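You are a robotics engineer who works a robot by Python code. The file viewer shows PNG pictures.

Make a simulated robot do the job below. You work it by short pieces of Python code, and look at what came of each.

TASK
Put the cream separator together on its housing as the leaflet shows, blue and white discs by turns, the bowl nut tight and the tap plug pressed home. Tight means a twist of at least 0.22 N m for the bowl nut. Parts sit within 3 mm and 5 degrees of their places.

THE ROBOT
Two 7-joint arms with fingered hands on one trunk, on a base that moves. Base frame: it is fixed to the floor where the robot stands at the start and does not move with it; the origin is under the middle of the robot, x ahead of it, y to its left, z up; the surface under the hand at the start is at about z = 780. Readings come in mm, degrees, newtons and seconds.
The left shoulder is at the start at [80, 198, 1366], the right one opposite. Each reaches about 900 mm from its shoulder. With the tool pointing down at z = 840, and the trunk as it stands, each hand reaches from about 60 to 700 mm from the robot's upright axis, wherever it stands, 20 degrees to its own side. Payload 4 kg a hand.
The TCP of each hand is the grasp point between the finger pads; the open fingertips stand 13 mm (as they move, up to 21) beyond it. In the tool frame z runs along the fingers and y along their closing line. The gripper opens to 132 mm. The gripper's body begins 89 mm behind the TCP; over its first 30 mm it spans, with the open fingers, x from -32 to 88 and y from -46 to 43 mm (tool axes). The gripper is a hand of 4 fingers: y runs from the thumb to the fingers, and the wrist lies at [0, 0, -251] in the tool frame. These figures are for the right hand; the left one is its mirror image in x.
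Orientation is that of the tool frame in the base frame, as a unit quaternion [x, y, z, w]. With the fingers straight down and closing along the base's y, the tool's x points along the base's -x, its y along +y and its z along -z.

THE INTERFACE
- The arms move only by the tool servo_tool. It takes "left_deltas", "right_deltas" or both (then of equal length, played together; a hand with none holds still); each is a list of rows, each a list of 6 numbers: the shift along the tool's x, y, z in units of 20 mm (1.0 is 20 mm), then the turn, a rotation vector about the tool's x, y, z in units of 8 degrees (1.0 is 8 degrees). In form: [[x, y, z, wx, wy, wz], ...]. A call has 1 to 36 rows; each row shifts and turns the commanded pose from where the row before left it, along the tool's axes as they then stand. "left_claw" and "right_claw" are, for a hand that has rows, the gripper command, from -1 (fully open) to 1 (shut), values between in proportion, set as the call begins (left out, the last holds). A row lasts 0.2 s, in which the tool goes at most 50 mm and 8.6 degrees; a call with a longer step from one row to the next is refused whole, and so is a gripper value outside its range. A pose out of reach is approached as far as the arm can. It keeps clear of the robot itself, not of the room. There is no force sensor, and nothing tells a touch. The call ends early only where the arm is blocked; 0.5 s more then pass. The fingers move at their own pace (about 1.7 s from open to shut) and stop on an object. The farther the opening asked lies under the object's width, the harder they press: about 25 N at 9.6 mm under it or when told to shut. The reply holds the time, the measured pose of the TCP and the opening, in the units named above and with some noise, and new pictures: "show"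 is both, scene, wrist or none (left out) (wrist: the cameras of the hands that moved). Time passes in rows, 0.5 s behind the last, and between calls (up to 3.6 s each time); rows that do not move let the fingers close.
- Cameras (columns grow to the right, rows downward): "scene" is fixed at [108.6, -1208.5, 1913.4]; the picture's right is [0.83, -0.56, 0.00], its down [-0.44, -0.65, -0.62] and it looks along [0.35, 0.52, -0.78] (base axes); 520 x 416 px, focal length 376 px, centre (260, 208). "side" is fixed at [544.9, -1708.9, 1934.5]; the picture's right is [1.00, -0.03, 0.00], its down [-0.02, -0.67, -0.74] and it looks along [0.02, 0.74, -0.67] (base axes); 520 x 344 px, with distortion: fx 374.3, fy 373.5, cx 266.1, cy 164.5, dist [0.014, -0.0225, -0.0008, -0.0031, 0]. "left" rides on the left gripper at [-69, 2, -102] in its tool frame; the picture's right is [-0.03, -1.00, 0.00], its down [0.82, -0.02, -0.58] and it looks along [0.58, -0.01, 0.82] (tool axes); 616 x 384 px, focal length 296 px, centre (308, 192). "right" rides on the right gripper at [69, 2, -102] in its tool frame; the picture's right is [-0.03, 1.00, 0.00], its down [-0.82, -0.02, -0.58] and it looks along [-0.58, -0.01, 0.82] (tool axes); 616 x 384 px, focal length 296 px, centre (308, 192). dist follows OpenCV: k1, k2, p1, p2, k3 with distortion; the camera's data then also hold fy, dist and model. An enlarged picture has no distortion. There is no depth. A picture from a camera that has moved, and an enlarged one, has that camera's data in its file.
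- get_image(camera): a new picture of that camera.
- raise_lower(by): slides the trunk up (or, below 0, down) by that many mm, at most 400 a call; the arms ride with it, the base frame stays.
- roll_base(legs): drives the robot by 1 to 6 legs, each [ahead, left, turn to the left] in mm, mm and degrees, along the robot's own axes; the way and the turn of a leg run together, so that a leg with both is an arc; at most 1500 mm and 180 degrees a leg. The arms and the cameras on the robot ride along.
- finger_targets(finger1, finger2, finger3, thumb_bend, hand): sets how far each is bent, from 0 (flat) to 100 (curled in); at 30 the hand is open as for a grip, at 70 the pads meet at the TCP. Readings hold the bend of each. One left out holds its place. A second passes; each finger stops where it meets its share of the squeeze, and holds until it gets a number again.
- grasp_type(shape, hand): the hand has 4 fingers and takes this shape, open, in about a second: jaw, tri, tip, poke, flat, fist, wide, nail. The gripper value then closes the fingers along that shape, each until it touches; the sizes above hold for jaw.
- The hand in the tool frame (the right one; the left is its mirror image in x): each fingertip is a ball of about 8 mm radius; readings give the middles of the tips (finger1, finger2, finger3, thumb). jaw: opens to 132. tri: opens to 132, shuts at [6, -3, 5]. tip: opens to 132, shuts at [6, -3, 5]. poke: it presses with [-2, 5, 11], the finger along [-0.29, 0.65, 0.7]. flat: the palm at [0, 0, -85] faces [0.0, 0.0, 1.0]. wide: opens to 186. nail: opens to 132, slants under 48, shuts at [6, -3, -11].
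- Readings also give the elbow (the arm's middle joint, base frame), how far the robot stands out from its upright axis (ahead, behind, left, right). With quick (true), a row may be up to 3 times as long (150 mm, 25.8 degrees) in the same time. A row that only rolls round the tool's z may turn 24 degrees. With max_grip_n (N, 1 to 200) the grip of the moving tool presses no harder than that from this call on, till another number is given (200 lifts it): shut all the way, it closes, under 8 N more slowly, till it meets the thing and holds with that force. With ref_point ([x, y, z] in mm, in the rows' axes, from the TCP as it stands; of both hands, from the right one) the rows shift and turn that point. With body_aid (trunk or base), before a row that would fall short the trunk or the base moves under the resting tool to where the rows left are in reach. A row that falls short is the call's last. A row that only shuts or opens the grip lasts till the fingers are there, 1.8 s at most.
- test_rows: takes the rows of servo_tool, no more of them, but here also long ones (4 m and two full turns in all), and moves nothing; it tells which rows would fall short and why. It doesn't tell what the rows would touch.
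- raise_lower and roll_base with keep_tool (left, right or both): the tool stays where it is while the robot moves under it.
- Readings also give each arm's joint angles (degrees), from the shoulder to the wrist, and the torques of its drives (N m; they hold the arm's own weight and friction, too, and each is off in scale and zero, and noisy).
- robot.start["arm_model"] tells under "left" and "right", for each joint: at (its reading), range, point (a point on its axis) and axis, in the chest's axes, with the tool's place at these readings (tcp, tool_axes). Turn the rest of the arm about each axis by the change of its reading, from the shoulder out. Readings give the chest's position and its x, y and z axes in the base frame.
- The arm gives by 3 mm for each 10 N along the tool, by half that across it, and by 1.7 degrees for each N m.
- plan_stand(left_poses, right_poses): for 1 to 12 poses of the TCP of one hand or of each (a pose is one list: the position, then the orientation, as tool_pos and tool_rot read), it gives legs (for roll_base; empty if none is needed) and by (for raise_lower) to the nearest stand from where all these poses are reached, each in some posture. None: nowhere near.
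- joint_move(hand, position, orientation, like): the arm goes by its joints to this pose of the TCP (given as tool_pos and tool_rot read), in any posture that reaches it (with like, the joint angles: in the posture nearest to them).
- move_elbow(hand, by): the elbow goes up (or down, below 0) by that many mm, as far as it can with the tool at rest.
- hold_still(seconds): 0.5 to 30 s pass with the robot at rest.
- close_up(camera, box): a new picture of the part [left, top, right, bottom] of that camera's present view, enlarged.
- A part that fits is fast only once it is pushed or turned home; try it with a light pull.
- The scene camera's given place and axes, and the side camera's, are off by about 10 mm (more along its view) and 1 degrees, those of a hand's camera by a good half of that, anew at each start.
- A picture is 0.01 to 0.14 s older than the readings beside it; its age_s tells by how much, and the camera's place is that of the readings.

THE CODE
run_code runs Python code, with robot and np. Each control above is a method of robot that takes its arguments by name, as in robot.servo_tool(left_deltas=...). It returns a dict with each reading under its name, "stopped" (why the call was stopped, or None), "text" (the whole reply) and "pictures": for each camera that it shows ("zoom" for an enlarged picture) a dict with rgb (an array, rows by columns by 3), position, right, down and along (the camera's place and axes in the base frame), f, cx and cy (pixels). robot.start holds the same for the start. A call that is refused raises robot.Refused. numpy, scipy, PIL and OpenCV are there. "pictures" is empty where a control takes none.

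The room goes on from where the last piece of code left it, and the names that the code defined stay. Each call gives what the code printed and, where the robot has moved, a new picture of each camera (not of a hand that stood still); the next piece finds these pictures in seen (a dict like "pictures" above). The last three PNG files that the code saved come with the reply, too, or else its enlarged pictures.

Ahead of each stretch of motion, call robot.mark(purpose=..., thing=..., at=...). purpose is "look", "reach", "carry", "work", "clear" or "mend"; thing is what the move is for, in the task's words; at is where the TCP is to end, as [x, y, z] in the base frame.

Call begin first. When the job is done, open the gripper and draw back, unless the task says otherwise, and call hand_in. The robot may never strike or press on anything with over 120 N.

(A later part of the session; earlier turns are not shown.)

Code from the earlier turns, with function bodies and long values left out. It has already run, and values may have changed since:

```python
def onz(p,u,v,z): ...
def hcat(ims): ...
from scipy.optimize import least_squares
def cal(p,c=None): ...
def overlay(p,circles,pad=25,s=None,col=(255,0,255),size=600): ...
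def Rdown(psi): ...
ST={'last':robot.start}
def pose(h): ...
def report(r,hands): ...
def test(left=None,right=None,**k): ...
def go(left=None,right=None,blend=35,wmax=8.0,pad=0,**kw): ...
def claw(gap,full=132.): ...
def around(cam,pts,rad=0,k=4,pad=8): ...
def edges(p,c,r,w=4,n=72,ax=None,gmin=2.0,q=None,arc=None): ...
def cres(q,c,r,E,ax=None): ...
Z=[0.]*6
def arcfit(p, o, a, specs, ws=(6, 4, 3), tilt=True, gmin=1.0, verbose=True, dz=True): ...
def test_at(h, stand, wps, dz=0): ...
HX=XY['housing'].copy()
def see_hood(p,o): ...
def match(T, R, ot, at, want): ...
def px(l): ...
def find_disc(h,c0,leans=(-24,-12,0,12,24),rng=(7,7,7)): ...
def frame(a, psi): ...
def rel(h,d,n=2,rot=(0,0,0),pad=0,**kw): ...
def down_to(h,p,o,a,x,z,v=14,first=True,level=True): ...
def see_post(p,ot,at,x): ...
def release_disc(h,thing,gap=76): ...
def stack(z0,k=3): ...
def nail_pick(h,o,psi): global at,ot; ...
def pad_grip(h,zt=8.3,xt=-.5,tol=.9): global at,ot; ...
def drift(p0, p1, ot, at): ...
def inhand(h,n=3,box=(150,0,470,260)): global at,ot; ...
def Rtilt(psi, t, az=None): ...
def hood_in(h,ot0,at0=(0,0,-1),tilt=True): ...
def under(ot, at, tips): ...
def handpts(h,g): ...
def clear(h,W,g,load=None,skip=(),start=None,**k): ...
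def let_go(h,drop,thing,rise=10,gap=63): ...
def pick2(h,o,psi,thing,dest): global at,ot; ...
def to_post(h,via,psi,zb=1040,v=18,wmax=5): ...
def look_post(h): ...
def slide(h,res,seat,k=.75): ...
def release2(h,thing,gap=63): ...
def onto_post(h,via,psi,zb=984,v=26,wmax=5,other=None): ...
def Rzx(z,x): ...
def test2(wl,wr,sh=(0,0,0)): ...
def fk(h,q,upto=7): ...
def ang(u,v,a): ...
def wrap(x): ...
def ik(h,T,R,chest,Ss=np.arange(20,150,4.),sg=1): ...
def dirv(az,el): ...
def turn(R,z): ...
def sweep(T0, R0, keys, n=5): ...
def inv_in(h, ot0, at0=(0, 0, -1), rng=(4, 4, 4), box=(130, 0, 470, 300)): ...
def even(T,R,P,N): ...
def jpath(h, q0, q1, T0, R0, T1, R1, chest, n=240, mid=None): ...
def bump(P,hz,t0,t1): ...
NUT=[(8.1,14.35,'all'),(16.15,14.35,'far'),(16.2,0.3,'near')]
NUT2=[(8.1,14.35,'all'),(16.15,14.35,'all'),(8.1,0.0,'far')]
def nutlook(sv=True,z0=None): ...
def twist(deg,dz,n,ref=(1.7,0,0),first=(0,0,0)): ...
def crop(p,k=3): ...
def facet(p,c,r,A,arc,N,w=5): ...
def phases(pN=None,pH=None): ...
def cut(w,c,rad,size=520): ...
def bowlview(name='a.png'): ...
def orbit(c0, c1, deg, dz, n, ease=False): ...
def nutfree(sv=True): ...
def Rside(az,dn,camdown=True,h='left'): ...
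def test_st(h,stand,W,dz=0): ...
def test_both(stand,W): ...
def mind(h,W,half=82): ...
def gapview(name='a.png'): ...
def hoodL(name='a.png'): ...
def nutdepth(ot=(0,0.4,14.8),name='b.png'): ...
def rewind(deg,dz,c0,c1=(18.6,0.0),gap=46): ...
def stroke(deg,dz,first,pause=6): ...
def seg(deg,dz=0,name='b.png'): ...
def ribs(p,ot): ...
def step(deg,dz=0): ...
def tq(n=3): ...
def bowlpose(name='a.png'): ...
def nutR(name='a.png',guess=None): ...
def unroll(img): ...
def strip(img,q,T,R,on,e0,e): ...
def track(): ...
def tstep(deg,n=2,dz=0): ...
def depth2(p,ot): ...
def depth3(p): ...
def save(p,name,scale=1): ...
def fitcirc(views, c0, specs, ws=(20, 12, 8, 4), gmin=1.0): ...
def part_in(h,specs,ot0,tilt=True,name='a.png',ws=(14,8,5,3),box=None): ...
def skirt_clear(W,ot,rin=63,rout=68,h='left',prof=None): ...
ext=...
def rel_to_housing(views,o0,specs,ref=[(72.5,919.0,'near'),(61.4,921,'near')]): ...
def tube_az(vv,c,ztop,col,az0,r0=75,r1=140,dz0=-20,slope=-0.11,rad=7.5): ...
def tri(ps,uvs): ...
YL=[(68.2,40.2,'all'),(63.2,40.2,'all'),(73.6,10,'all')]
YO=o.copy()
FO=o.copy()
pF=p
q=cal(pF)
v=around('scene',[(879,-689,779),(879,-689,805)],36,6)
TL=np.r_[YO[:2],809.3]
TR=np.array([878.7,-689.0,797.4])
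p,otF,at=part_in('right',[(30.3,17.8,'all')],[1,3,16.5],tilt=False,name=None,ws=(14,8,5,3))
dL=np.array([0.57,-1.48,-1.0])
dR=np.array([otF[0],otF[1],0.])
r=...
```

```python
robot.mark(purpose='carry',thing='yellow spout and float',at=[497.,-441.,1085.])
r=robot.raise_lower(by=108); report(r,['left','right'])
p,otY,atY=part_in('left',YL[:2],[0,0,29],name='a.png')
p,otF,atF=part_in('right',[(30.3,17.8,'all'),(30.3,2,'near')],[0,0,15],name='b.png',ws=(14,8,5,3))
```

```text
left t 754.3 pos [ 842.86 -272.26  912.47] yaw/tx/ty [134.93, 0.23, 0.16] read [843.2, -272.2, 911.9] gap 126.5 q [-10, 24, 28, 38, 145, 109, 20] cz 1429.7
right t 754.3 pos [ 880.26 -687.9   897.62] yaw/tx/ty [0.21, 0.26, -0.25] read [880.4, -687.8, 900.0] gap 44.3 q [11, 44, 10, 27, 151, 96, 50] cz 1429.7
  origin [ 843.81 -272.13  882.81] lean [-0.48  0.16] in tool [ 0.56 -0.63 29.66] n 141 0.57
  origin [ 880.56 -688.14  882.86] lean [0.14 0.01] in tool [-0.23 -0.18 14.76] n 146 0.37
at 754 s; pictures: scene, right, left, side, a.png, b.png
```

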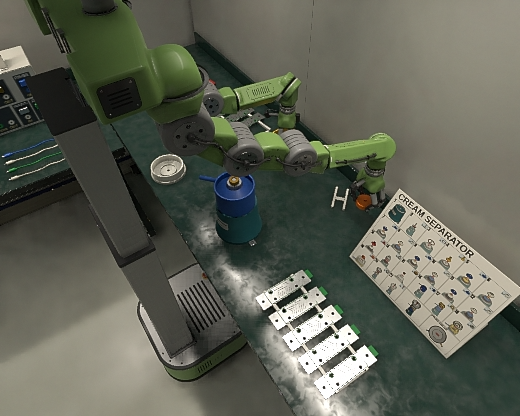

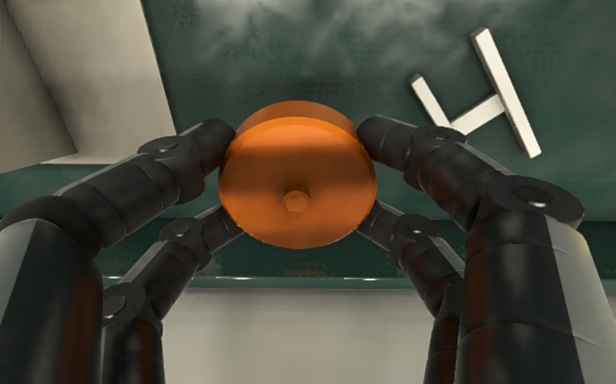

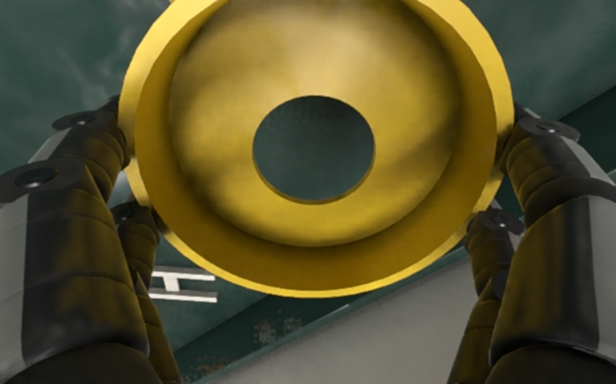

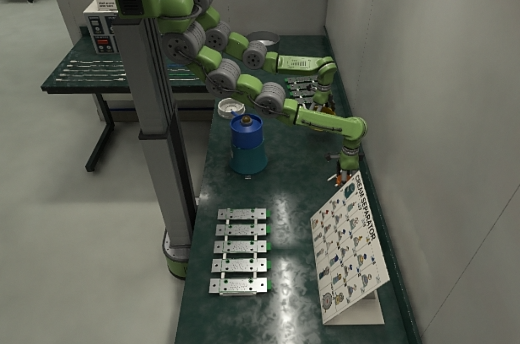

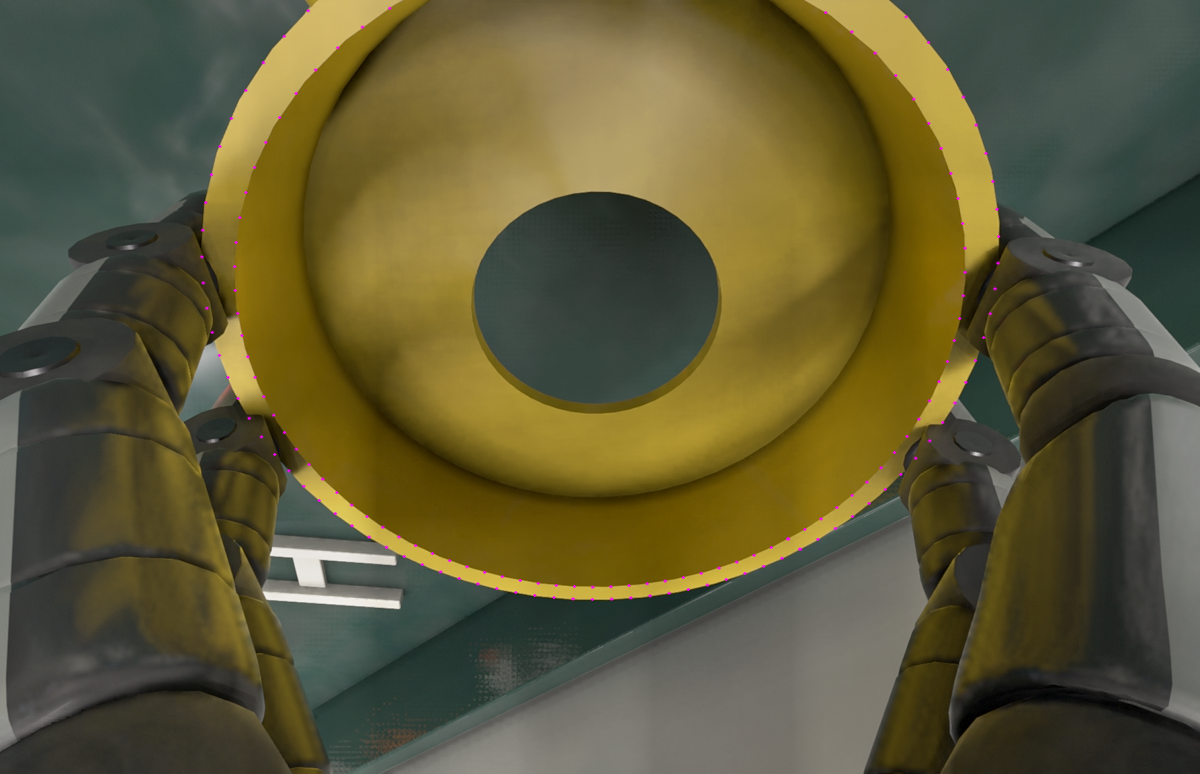

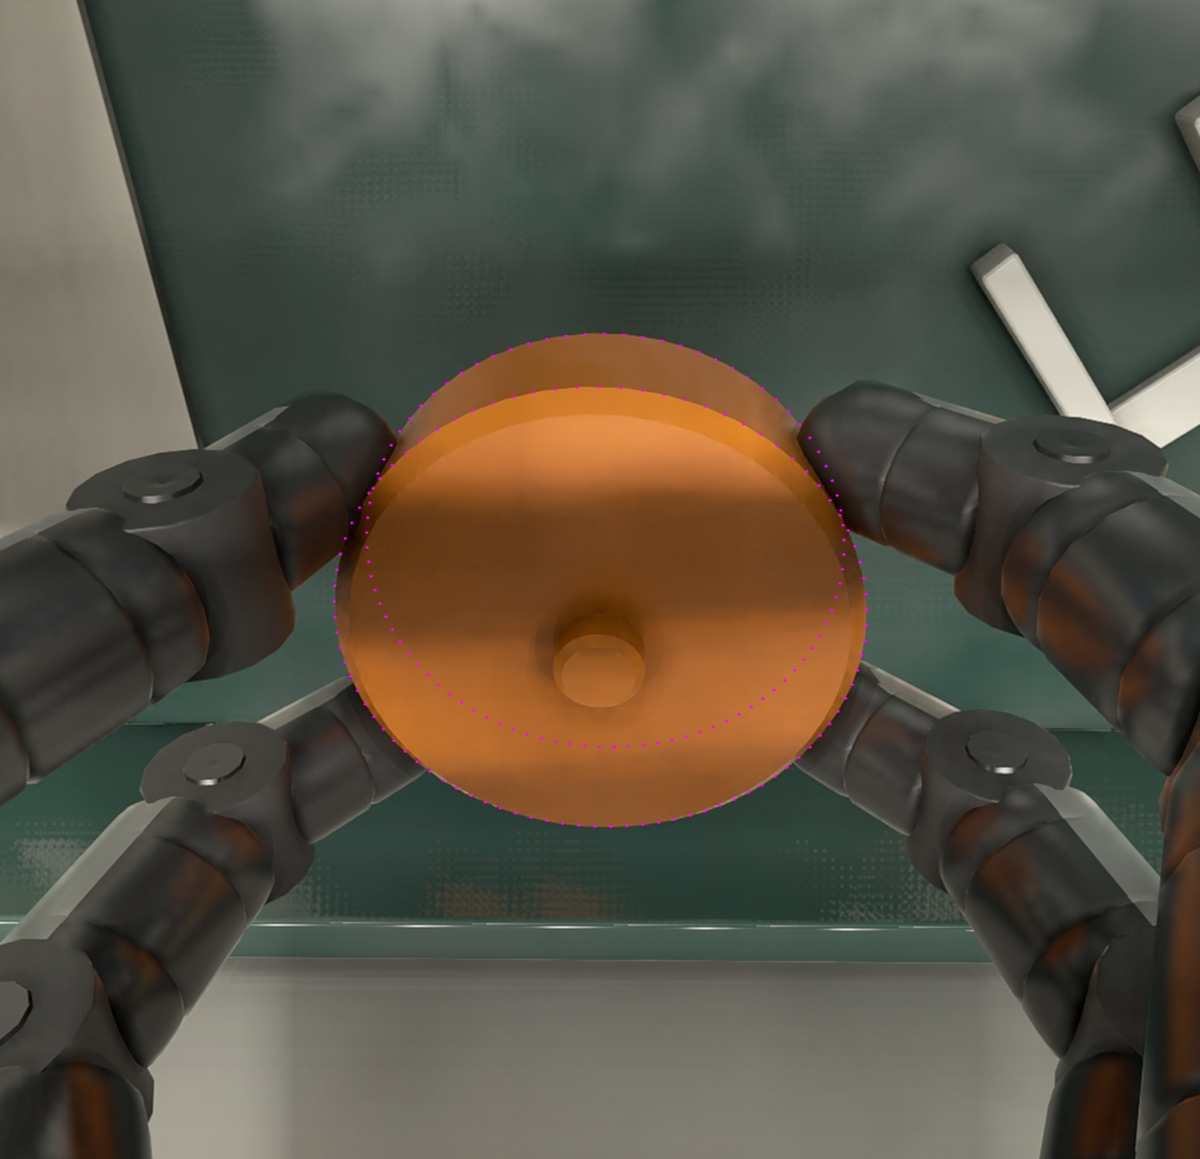

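```python
test_at('right',(40,-310),[([682,-619,900],Rdown(0)),([540,-790,910],Rdown(0)),([520,-640,1100],Rdown(0)),([497.4,-440.6,1105],Rdown(0)),([497.4,-440.6,1055],Rdown(0))])
test_at('right',(20,-310),[([662,-619,900],Rdown(0)),([540,-790,910],Rdown(0)),([520,-640,1100],Rdown(0)),([497.4,-440.6,1115],Rdown(0)),([497.4,-440.6,1055],Rdown(0))])
test_at('left',(20,-310),[([626,-204,912],Rdown(135)),([600,-300,1085],Rdown(170)),([497.4,-440.6,1085],Rdown(204.9)),([497.4,-440.6,1025],Rdown(204.9)),([497.4,-440.6,1095],Rdown(204.9)),([440,-200,1070],Rdown(190)),([404.7,-21,860],Rdown(180)),([404.7,-21,806],Rdown(180)),([404.7,-21,900],Rdown(180)),([470,-250,1110],Rdown(160)),([497.4,-440.6,1125],Rdown(150)),([497.4,-440.6,1057],Rdown(150))])
save(seen['scene'],'a.png',1)
```

```text
(40, -310) every row is in reach
(20, -310) every row is in reach
(20, -310) every row is in reach
at 754 s; pictures: scene, side, a.png
```

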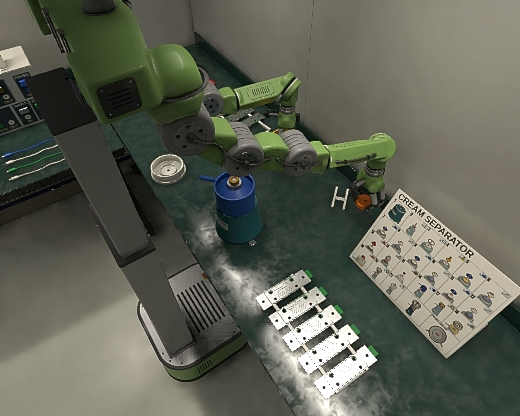

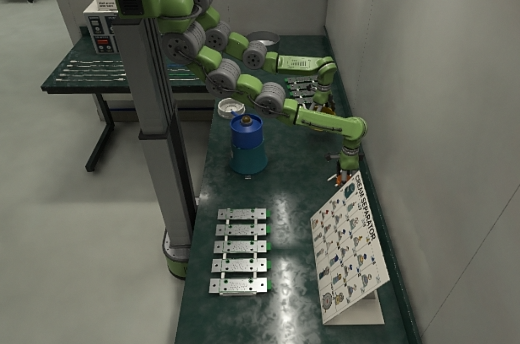

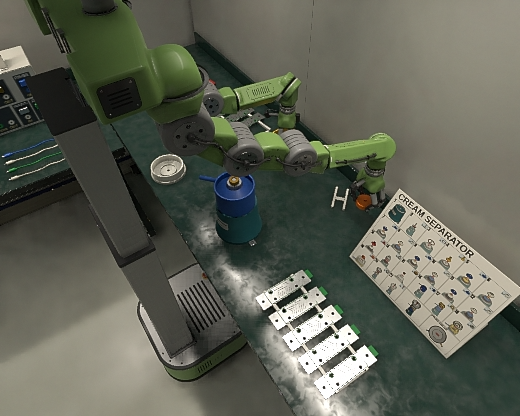

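```python
robot.mark(purpose='carry',thing='yellow spout',at=[497.,-441.,1075.])
r=robot.roll_base(legs=[[-207,69,0]]); report(r,['left','right']); print(r['robot x, y, heading'])
PSI=134.93+(238.6-168.7)
Rp=Rdown(PSI); Tp=np.r_[HX[:2],1042]-Rp@otY
print(Tp)
WL=[([615,-245,1075],Rdown(155),30,70),(Tp+[0,0,10],Rp,26,10),(Tp,Rp,10)]
WR=[([545,-790,905],Rdown(0),20)]
if test(left=WL,right=WR): r=go(left=WL,right=WR)
p,otY,atY=part_in('left',YL[:2],otY,name='a.png')
v,w=ext(980,1085,150,'c.png')
```

```text
left t 756.6 pos [ 636.13 -202.19  911.84] yaw/tx/ty [134.98, 0.08, 0.28] read [635.3, -203.4, 912.3] gap 126.6 q [-10, 24, 28, 38, 145, 109, 20] cz 1429.2
right t 756.6 pos [ 673.07 -618.19  899.36] yaw/tx/ty [0.35, 0.37, -0.23] read [672.0, -618.9, 900.9] gap 44.3 q [11, 44, 10, 27, 151, 96, 49] cz 1429.2
[32.2, -310.6, -0.1]
[ 497.11 -441.4  1071.66]
16 rows: every row is in reach
left t 760.9 pos [ 497.05 -441.77 1072.95] yaw/tx/ty [-155.02, -0.2, -0.07] read [497.9, -440.7, 1074.3] gap 127.2 q [-40, 14, 53, 47, 118, 150, 94] cz 1432.6
right t 760.9 pos [ 545.82 -790.81  903.42] yaw/tx/ty [0.04, -0.16, -0.09] read [544.9, -791.4, 904.5] gap 44.3 q [33, 20, 29, 40, 144, 109, 22] cz 1432.6
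  origin [ 497.57 -441.96 1043.1 ] lean [-0.13  0.26] in tool [ 0.5   0.4  29.85] n 145 0.62
at 761 s; pictures: scene, right, left, side, a.png, c.png
```

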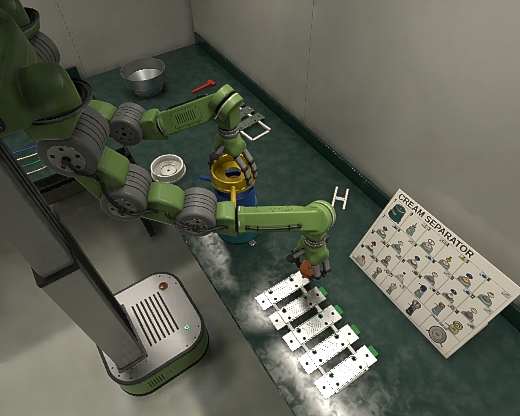

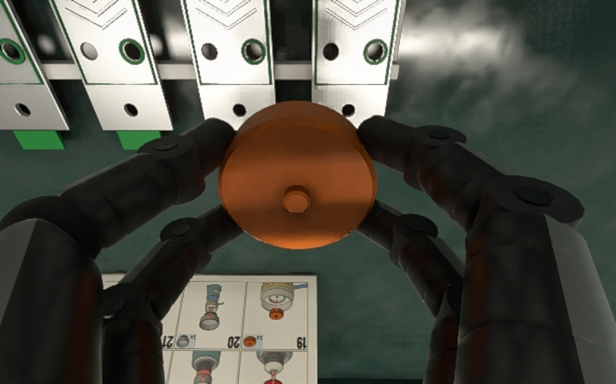

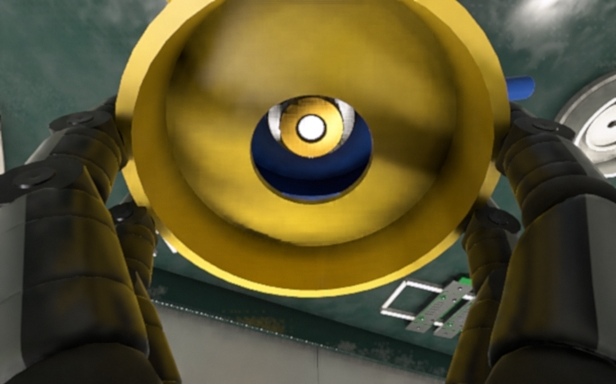

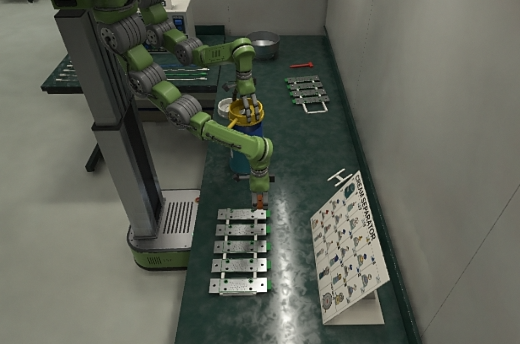

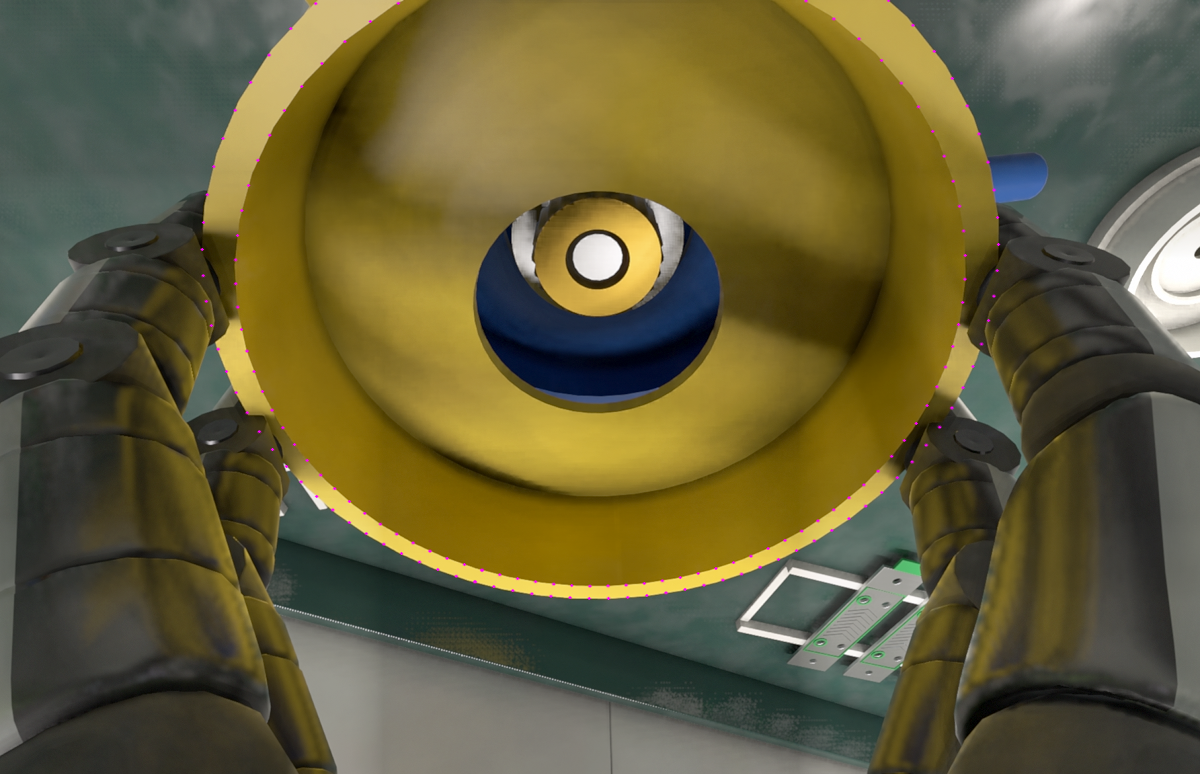

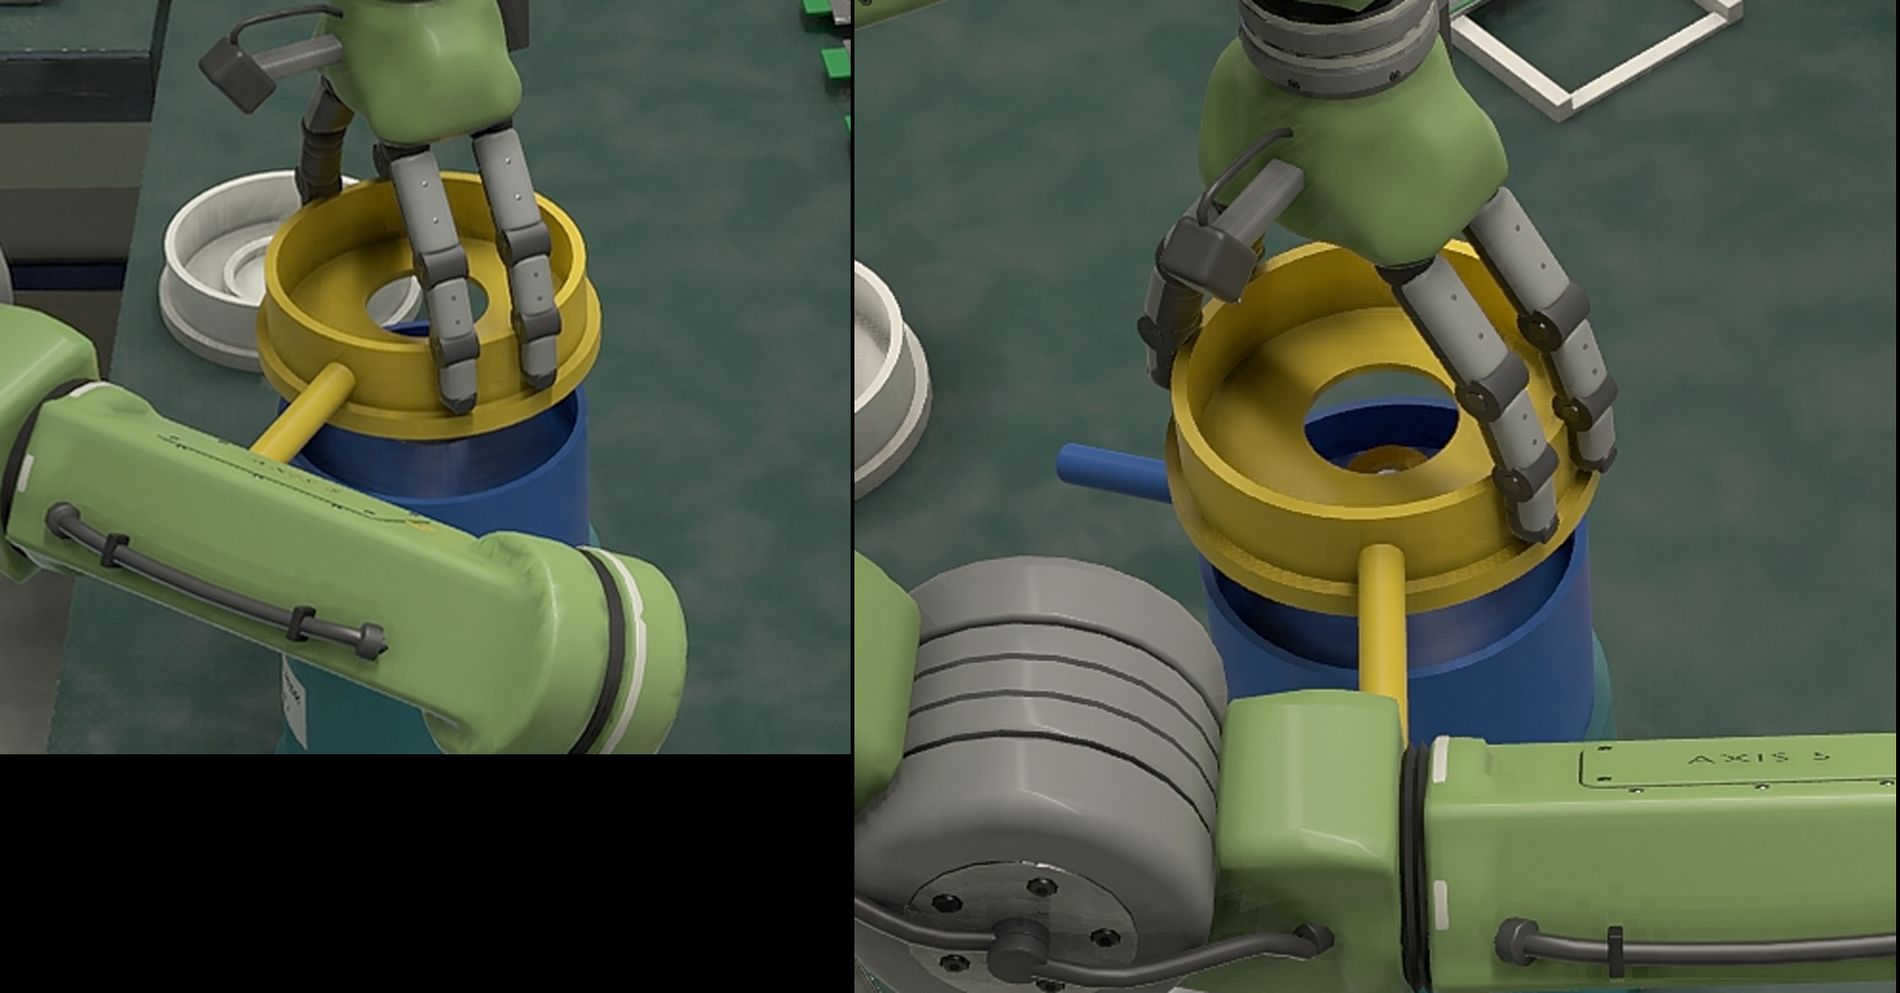

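```python
def fit2(views,o0,specs,ws=(8,5,3),gmin=.8,fixz=False):
    # rigid part, upright: fits xyz of its origin in several views; specs (r,h,side)
    x=np.array(o0,float); x0=x.copy(); I=np.eye(3)
    for w_ in ws:
        O=[]
        for v_ in views:
            q=cal(v_); d=q['position'][:2]-x[:2]; a0=np.degrees(np.arctan2(d[1],d[0])); arcs={'near':(a0-90,a0+90),'far':(a0+90,a0+270),'all':(0,356)}
            for s_ in specs:
                E=edges(v_,x+[0,0,s_[1]],s_[0],w_,ax=I,q=q,gmin=gmin,n=120,arc=arcs[s_[2]])
                if len(E)>4: O.append((q,s_,E))
        f=lambda x: np.concatenate([cres(q,x+[0,0,s_[1]],s_[0],E,I) for q,s_,E in O]+[(x-x0)*[.03,.03,50 if fixz else .03]])
        s=least_squares(f,x,loss='cauchy',f_scale=max(.6,w_/5)); x=s.x
    ST['geo']=[(*x[:2],x[2]+s_[1],s_[0]) for s_ in specs]; print('  fit',np.round(x,1),'n',len(s.fun),'med',round(float(np.median(abs(s.fun))),2)); return x
b=fit2([v,w],np.r_[HX[:2],1005.4],[(67.9,0,'near'),(63.8,0,'near')],fixz=True); g=ST['geo']
y=fit2([v,w],np.r_[HX[:2],1043.1],[(68.2,40.2,'all'),(63.2,40.2,'all'),(73.6,0,'near')],fixz=True); g+=ST['geo']
save(hcat([overlay(v,g,size=900),overlay(w,g,size=900)]),'b.png')
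print('yellow-blue',y-b)
print('tube',tube_az(v,y,y[2]+40.2,'y',238.6,r1=105,dz0=-16),tube_az(w,y,y[2]+40.2,'y',238.6,r1=115,dz0=-16),'blue',tube_az(w,b,1005.4,'b',118))
print(NUT,NUT2)
o,a=arcfit(p,np.r_[HX[:2],1032],[0,0,1],[(15.0,0,'all'),(7.5,0,'all')],ws=(10,6,3),tilt=False,dz=False); save(overlay(p,ST['geo'],pad=150,size=800),'a.png')
```

```text
fit [ 496.8 -440.6 1005.4] n 305 med 0.13
  fit [ 497.1 -441.3 1044.6] n 451 med 0.32
yellow-blue [ 0.25 -0.74 39.15]
tube (np.float64(239.1), 1.59) (np.float64(238.6), 1.56) blue (np.float64(116.0), 0.96)
[(8.1, 14.35, 'all'), (16.15, 14.35, 'far'), (16.2, 0.3, 'near')] [(8.1, 14.35, 'all'), (16.15, 14.35, 'all'), (8.1, 0.0, 'far')]
  origin [ 497.63 -440.81 1032.  ] lean [-0. -0.] n 103 med 0.99
at 761 s; pictures: b.png, a.png
```

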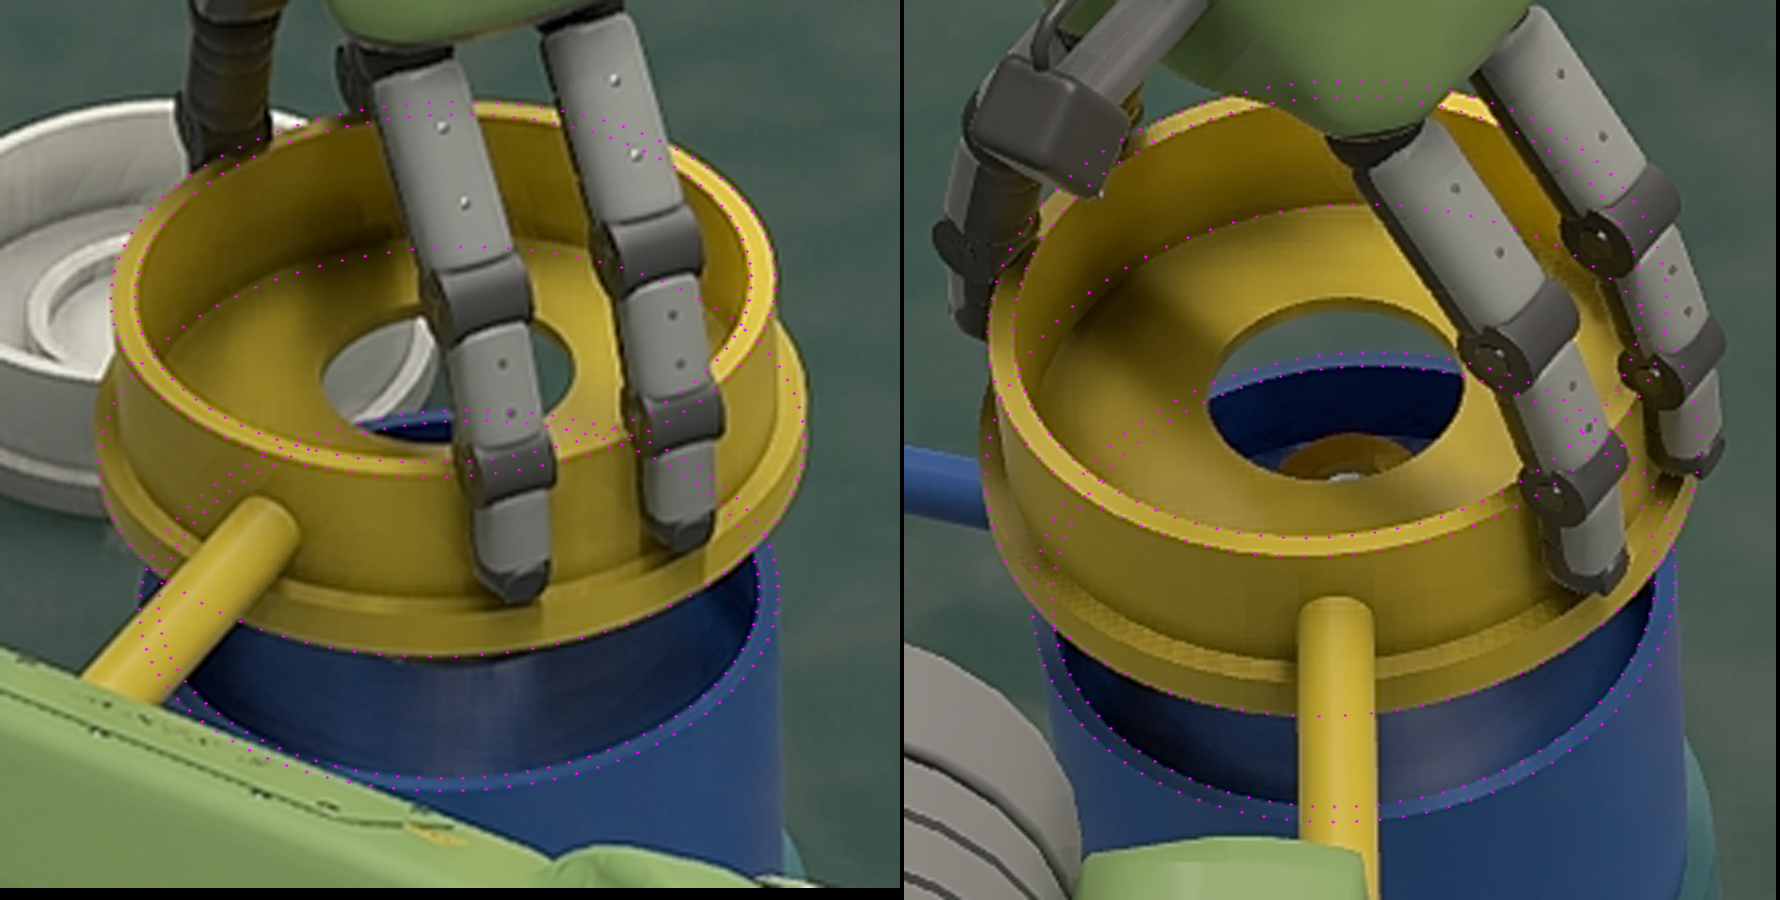

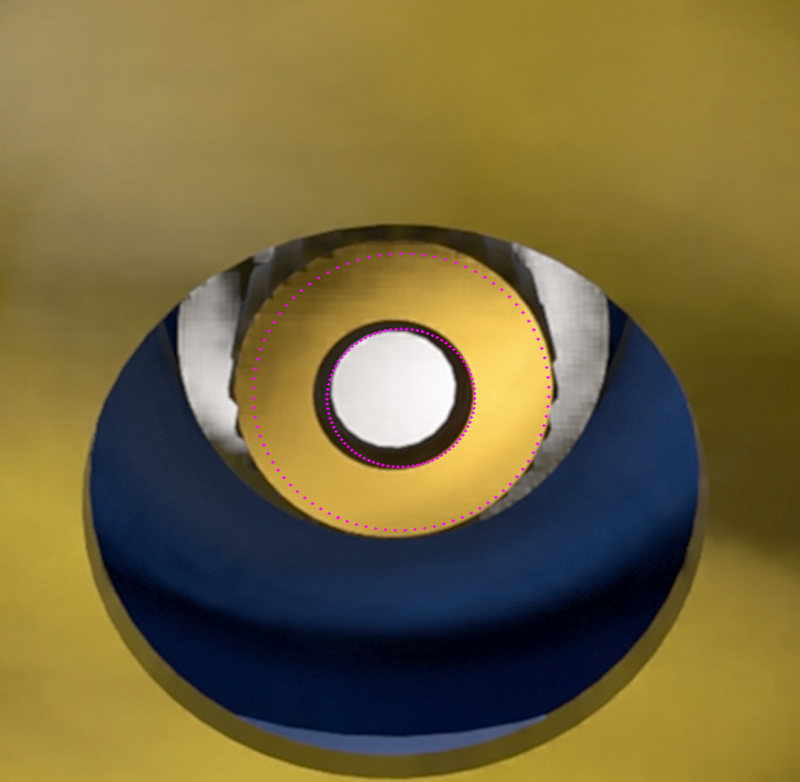

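```python
o,a=arcfit(p,np.r_[HX[:2],1032],[0,0,1],[(16.15,0,'all'),(8.1,0,'all')],ws=(8,5,3),tilt=False,dz=False)
T,R=p['tool']; oy=T+R@otY; print('nut - yellow',o-oy)
def shift(h,dw,n,**kw):
    T,R=pose(h); r=rel(h,R.T@np.array(dw,float),n,**kw); report(r,[h]); return r
robot.mark(purpose='carry',thing='yellow spout',at=[497.,-441.,1028.])
r=shift('left',[-0.3,0.8,-33],4)
p,otY,atY=part_in('left',YL[:2],otY,name=None); T,R=p['tool']; oy=T+R@otY
o,a=arcfit(p,np.r_[HX[:2],1032],[0,0,1],[(16.15,0,'all'),(8.1,0,'all')],ws=(12,8,5,3),tilt=False,dz=True); print('nut - yellow',o-oy); save(overlay(p,ST['geo'],pad=300,size=800),'a.png')
v,w=ext(960,1060,110,'c.png',6)
y=fit2([v,w],np.r_[HX[:2],1011],[(68.2,40.2,'all'),(63.2,40.2,'all'),(73.6,0,'near')]); print(y-b)
```

```text
origin [ 497.71 -441.65 1032.  ] lean [0. 0.] n 170 med 0.02
nut - yellow [  0.14   0.31 -11.1 ]
left t 763.0 pos [ 497.22 -440.1  1039.86] yaw/tx/ty [-155.09, -0.23, 0.01] read [496.1, -440.5, 1040.5] gap 126.4 q [-40, 14, 46, 51, 123, 144, 98] cz 1432.6
  origin [ 497.75 -440.33 1010.1 ] lean [0.05 0.25] in tool [ 0.49  0.48 29.75] n 144 0.51
  origin [ 498.4  -439.94 1033.07] lean [-0. -0.] n 158 med 0.29
nut - yellow [ 0.65  0.39 22.97]
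  fit [ 496.6 -441.6 1010.7] n 453 med 0.43
[-0.23 -1.    5.27]
at 763 s; pictures: scene, left, side, a.png, c.png
```

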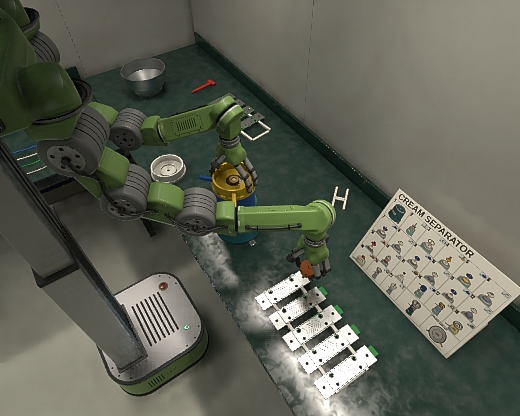

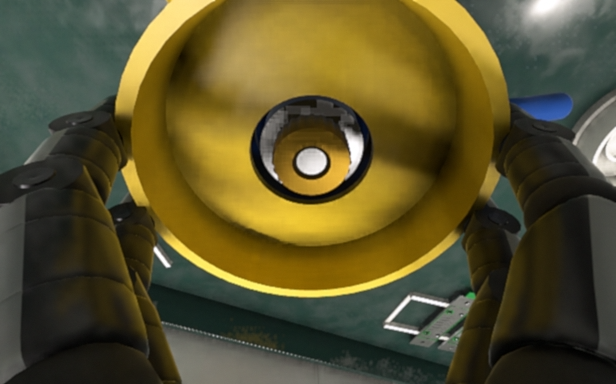

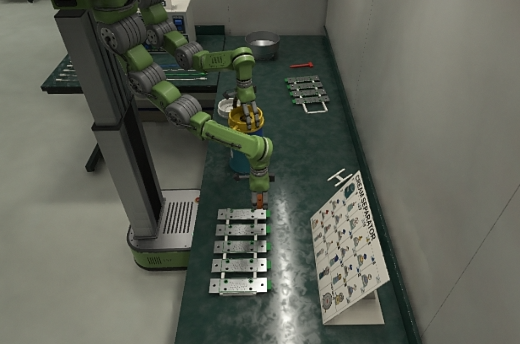

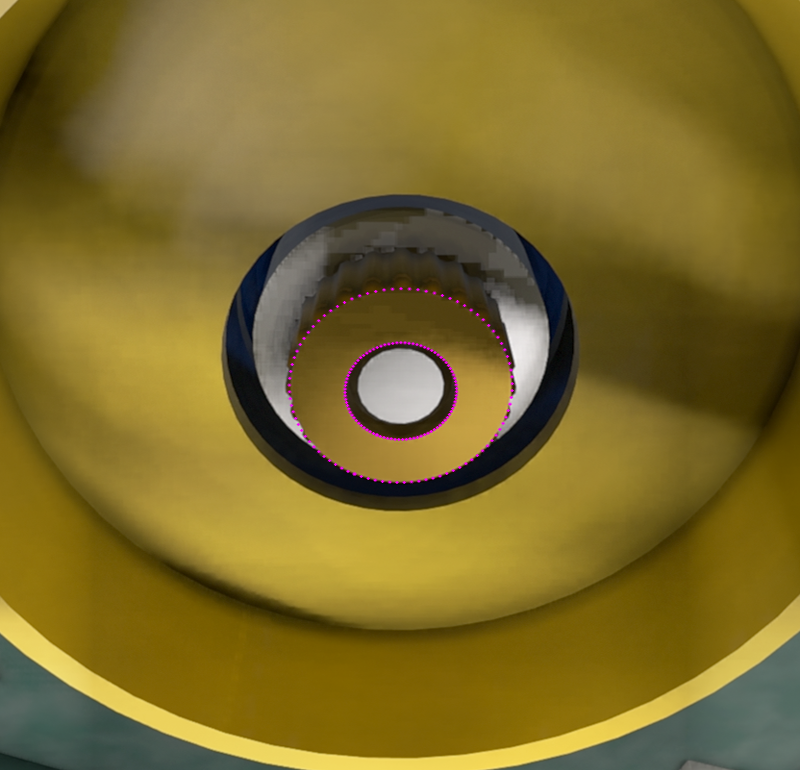

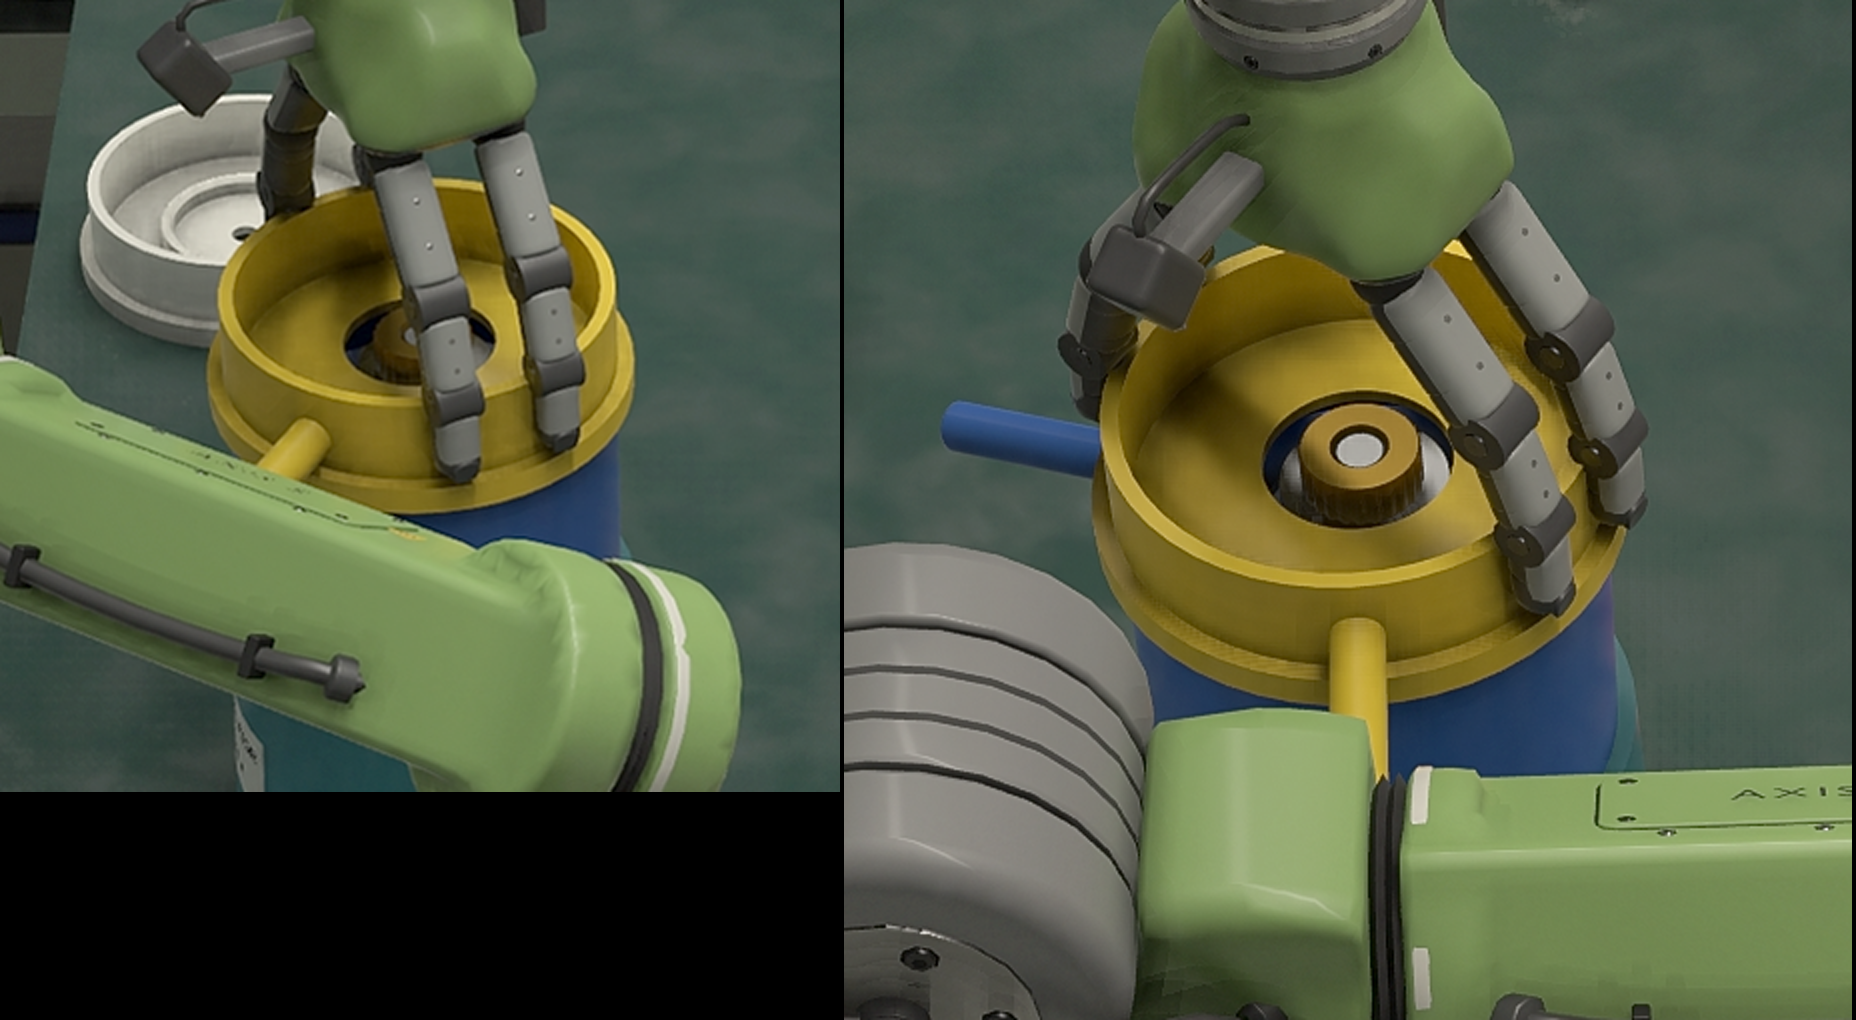

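```python
def tq(h,n=1):
    return np.array(ST['last'][h+'_joint torques'])
t0=tq('left')
r=shift('left',[0.3,0.7,-12],4); print(tq('left')-t0)
p,otY,atY=part_in('left',YL[:2],otY,name=None)
v,w=ext(960,1060,110,'c.png',6)
y=fit2([v,w],np.r_[HX[:2],999],[(68.2,40.2,'all'),(63.2,40.2,'all'),(73.6,0,'near')]); print(y-b)
```

```text
left t 764.3 pos [ 497.47 -440.07 1028.25] yaw/tx/ty [-155.01, -0.19, 0.1] read [498.3, -439.4, 1028.8] gap 126.2 q [-40, 15, 43, 52, 125, 142, 100] cz 1432.7
[ 0.   -1.04 -0.38 -0.52 -0.21  0.03 -0.08]
  origin [ 498.   -440.2   998.57] lean [-0.   0.1] in tool [ 0.49  0.44 29.68] n 144 0.51
  fit [ 497.1 -441.7  999.9] n 429 med 0.44
[ 0.34 -1.12 -5.54]
at 764 s; pictures: scene, left, side, c.png
```

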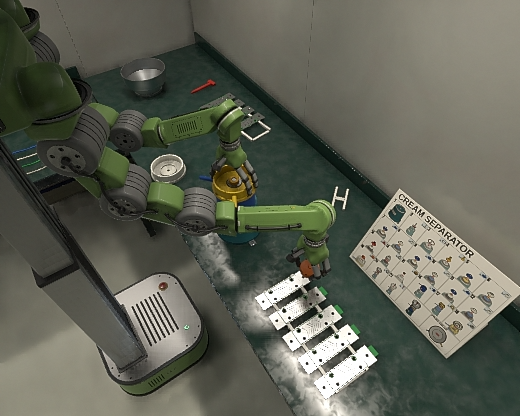

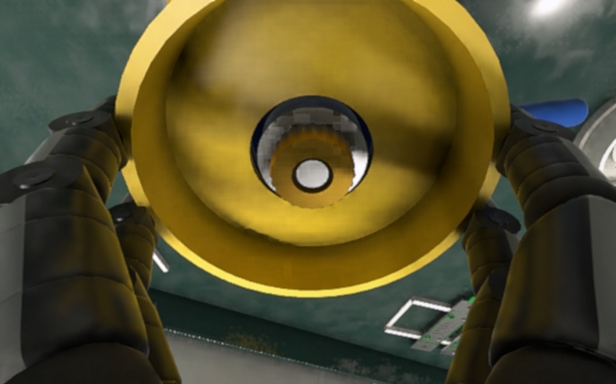

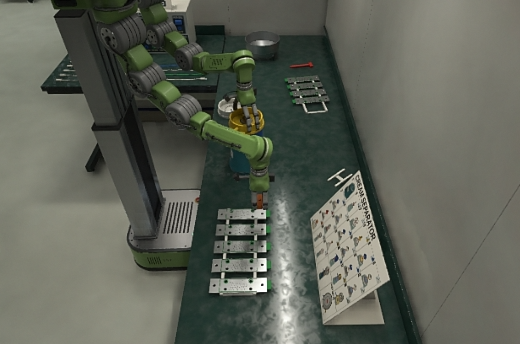

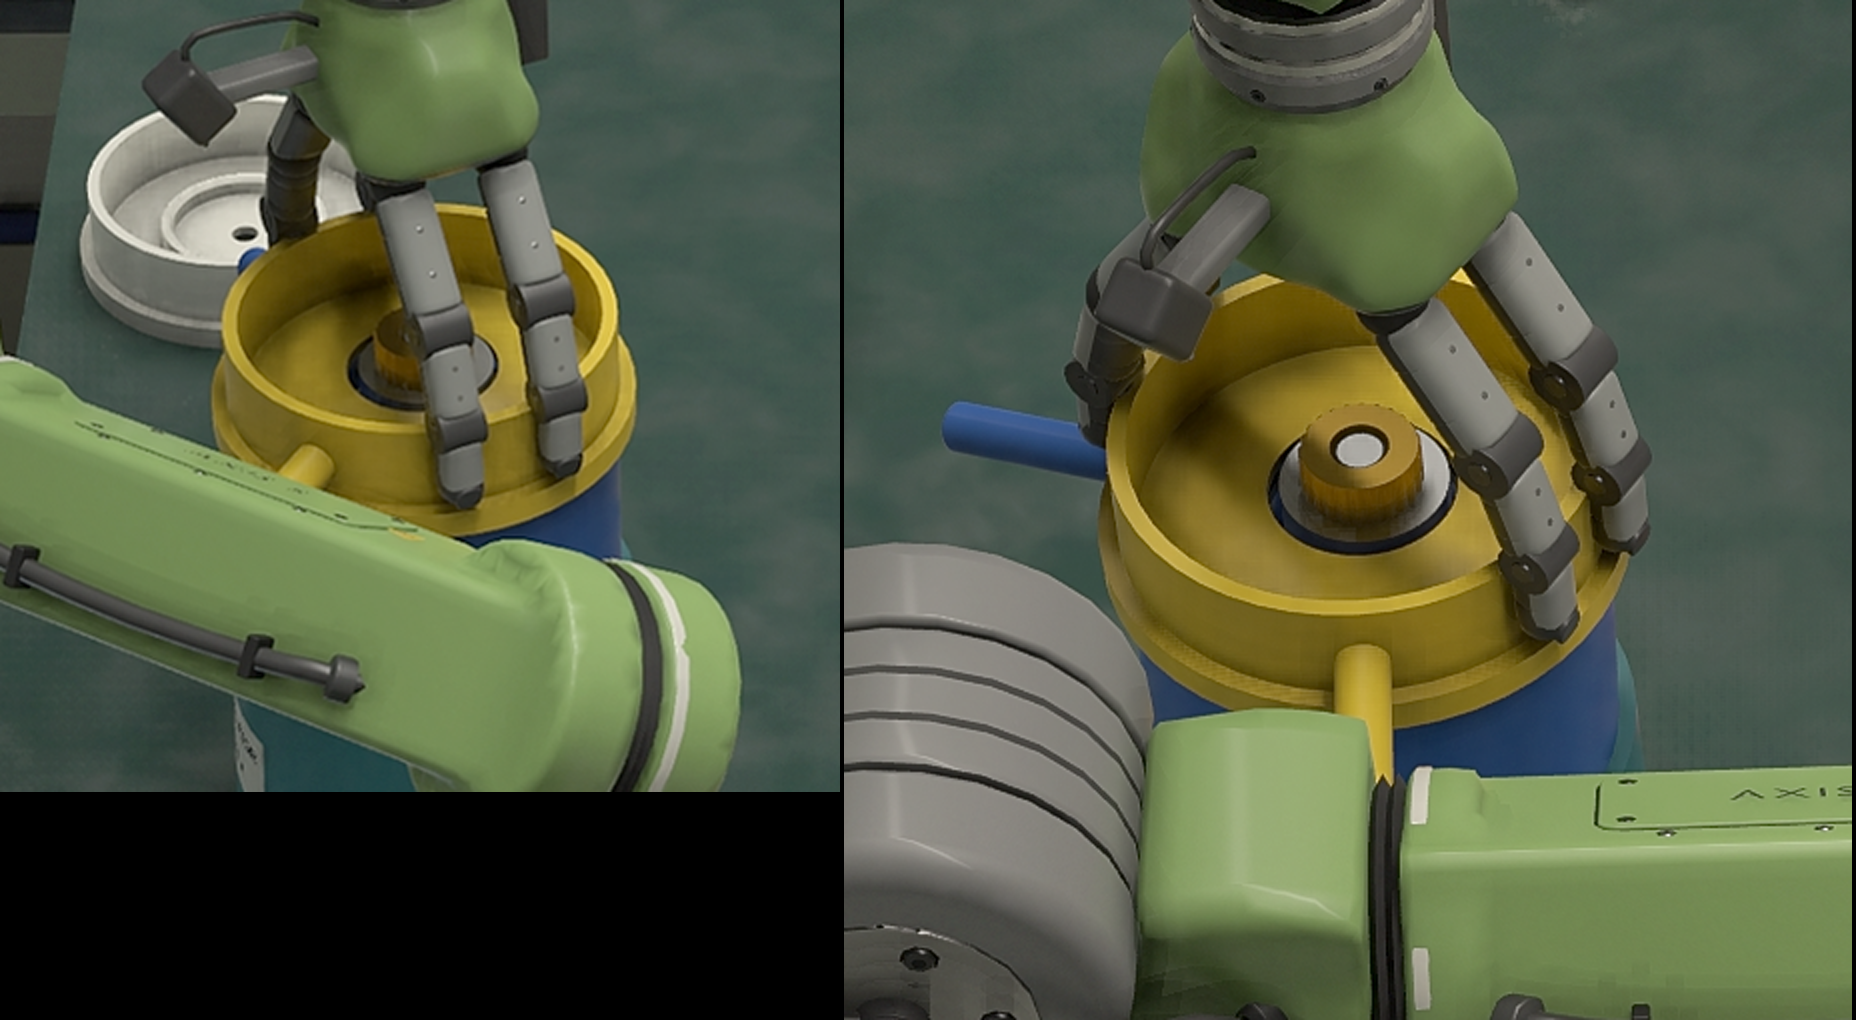

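```python
r=shift('left',[0,0,-2],1); print(tq('left')-t0)
p,otY,atY=part_in('left',YL[:2],otY,name=None)
v,w=ext(960,1060,110,'c.png',6)
y=fit2([v,w],y,[(68.2,40.2,'all'),(63.2,40.2,'all'),(73.6,0,'near')]); print(y-b)
```

```text
left t 765.0 pos [ 497.22 -440.48 1028.69] yaw/tx/ty [-155.06, -0.28, 0.18] read [498.6, -439.3, 1028.5] gap 126.2 q [-40, 15, 43, 52, 125, 142, 100] cz 1433.5
[ 0.8  -2.66 -1.66 -1.91 -0.3  -0.19 -0.08]
  origin [ 497.78 -440.78  999.11] lean [0.05 0.06] in tool [ 0.47  0.65 29.58] n 145 0.55
  fit [ 497.6 -441.5  999.7] n 435 med 0.32
[ 0.82 -0.94 -5.75]
at 765 s; pictures: scene, side, c.png
```

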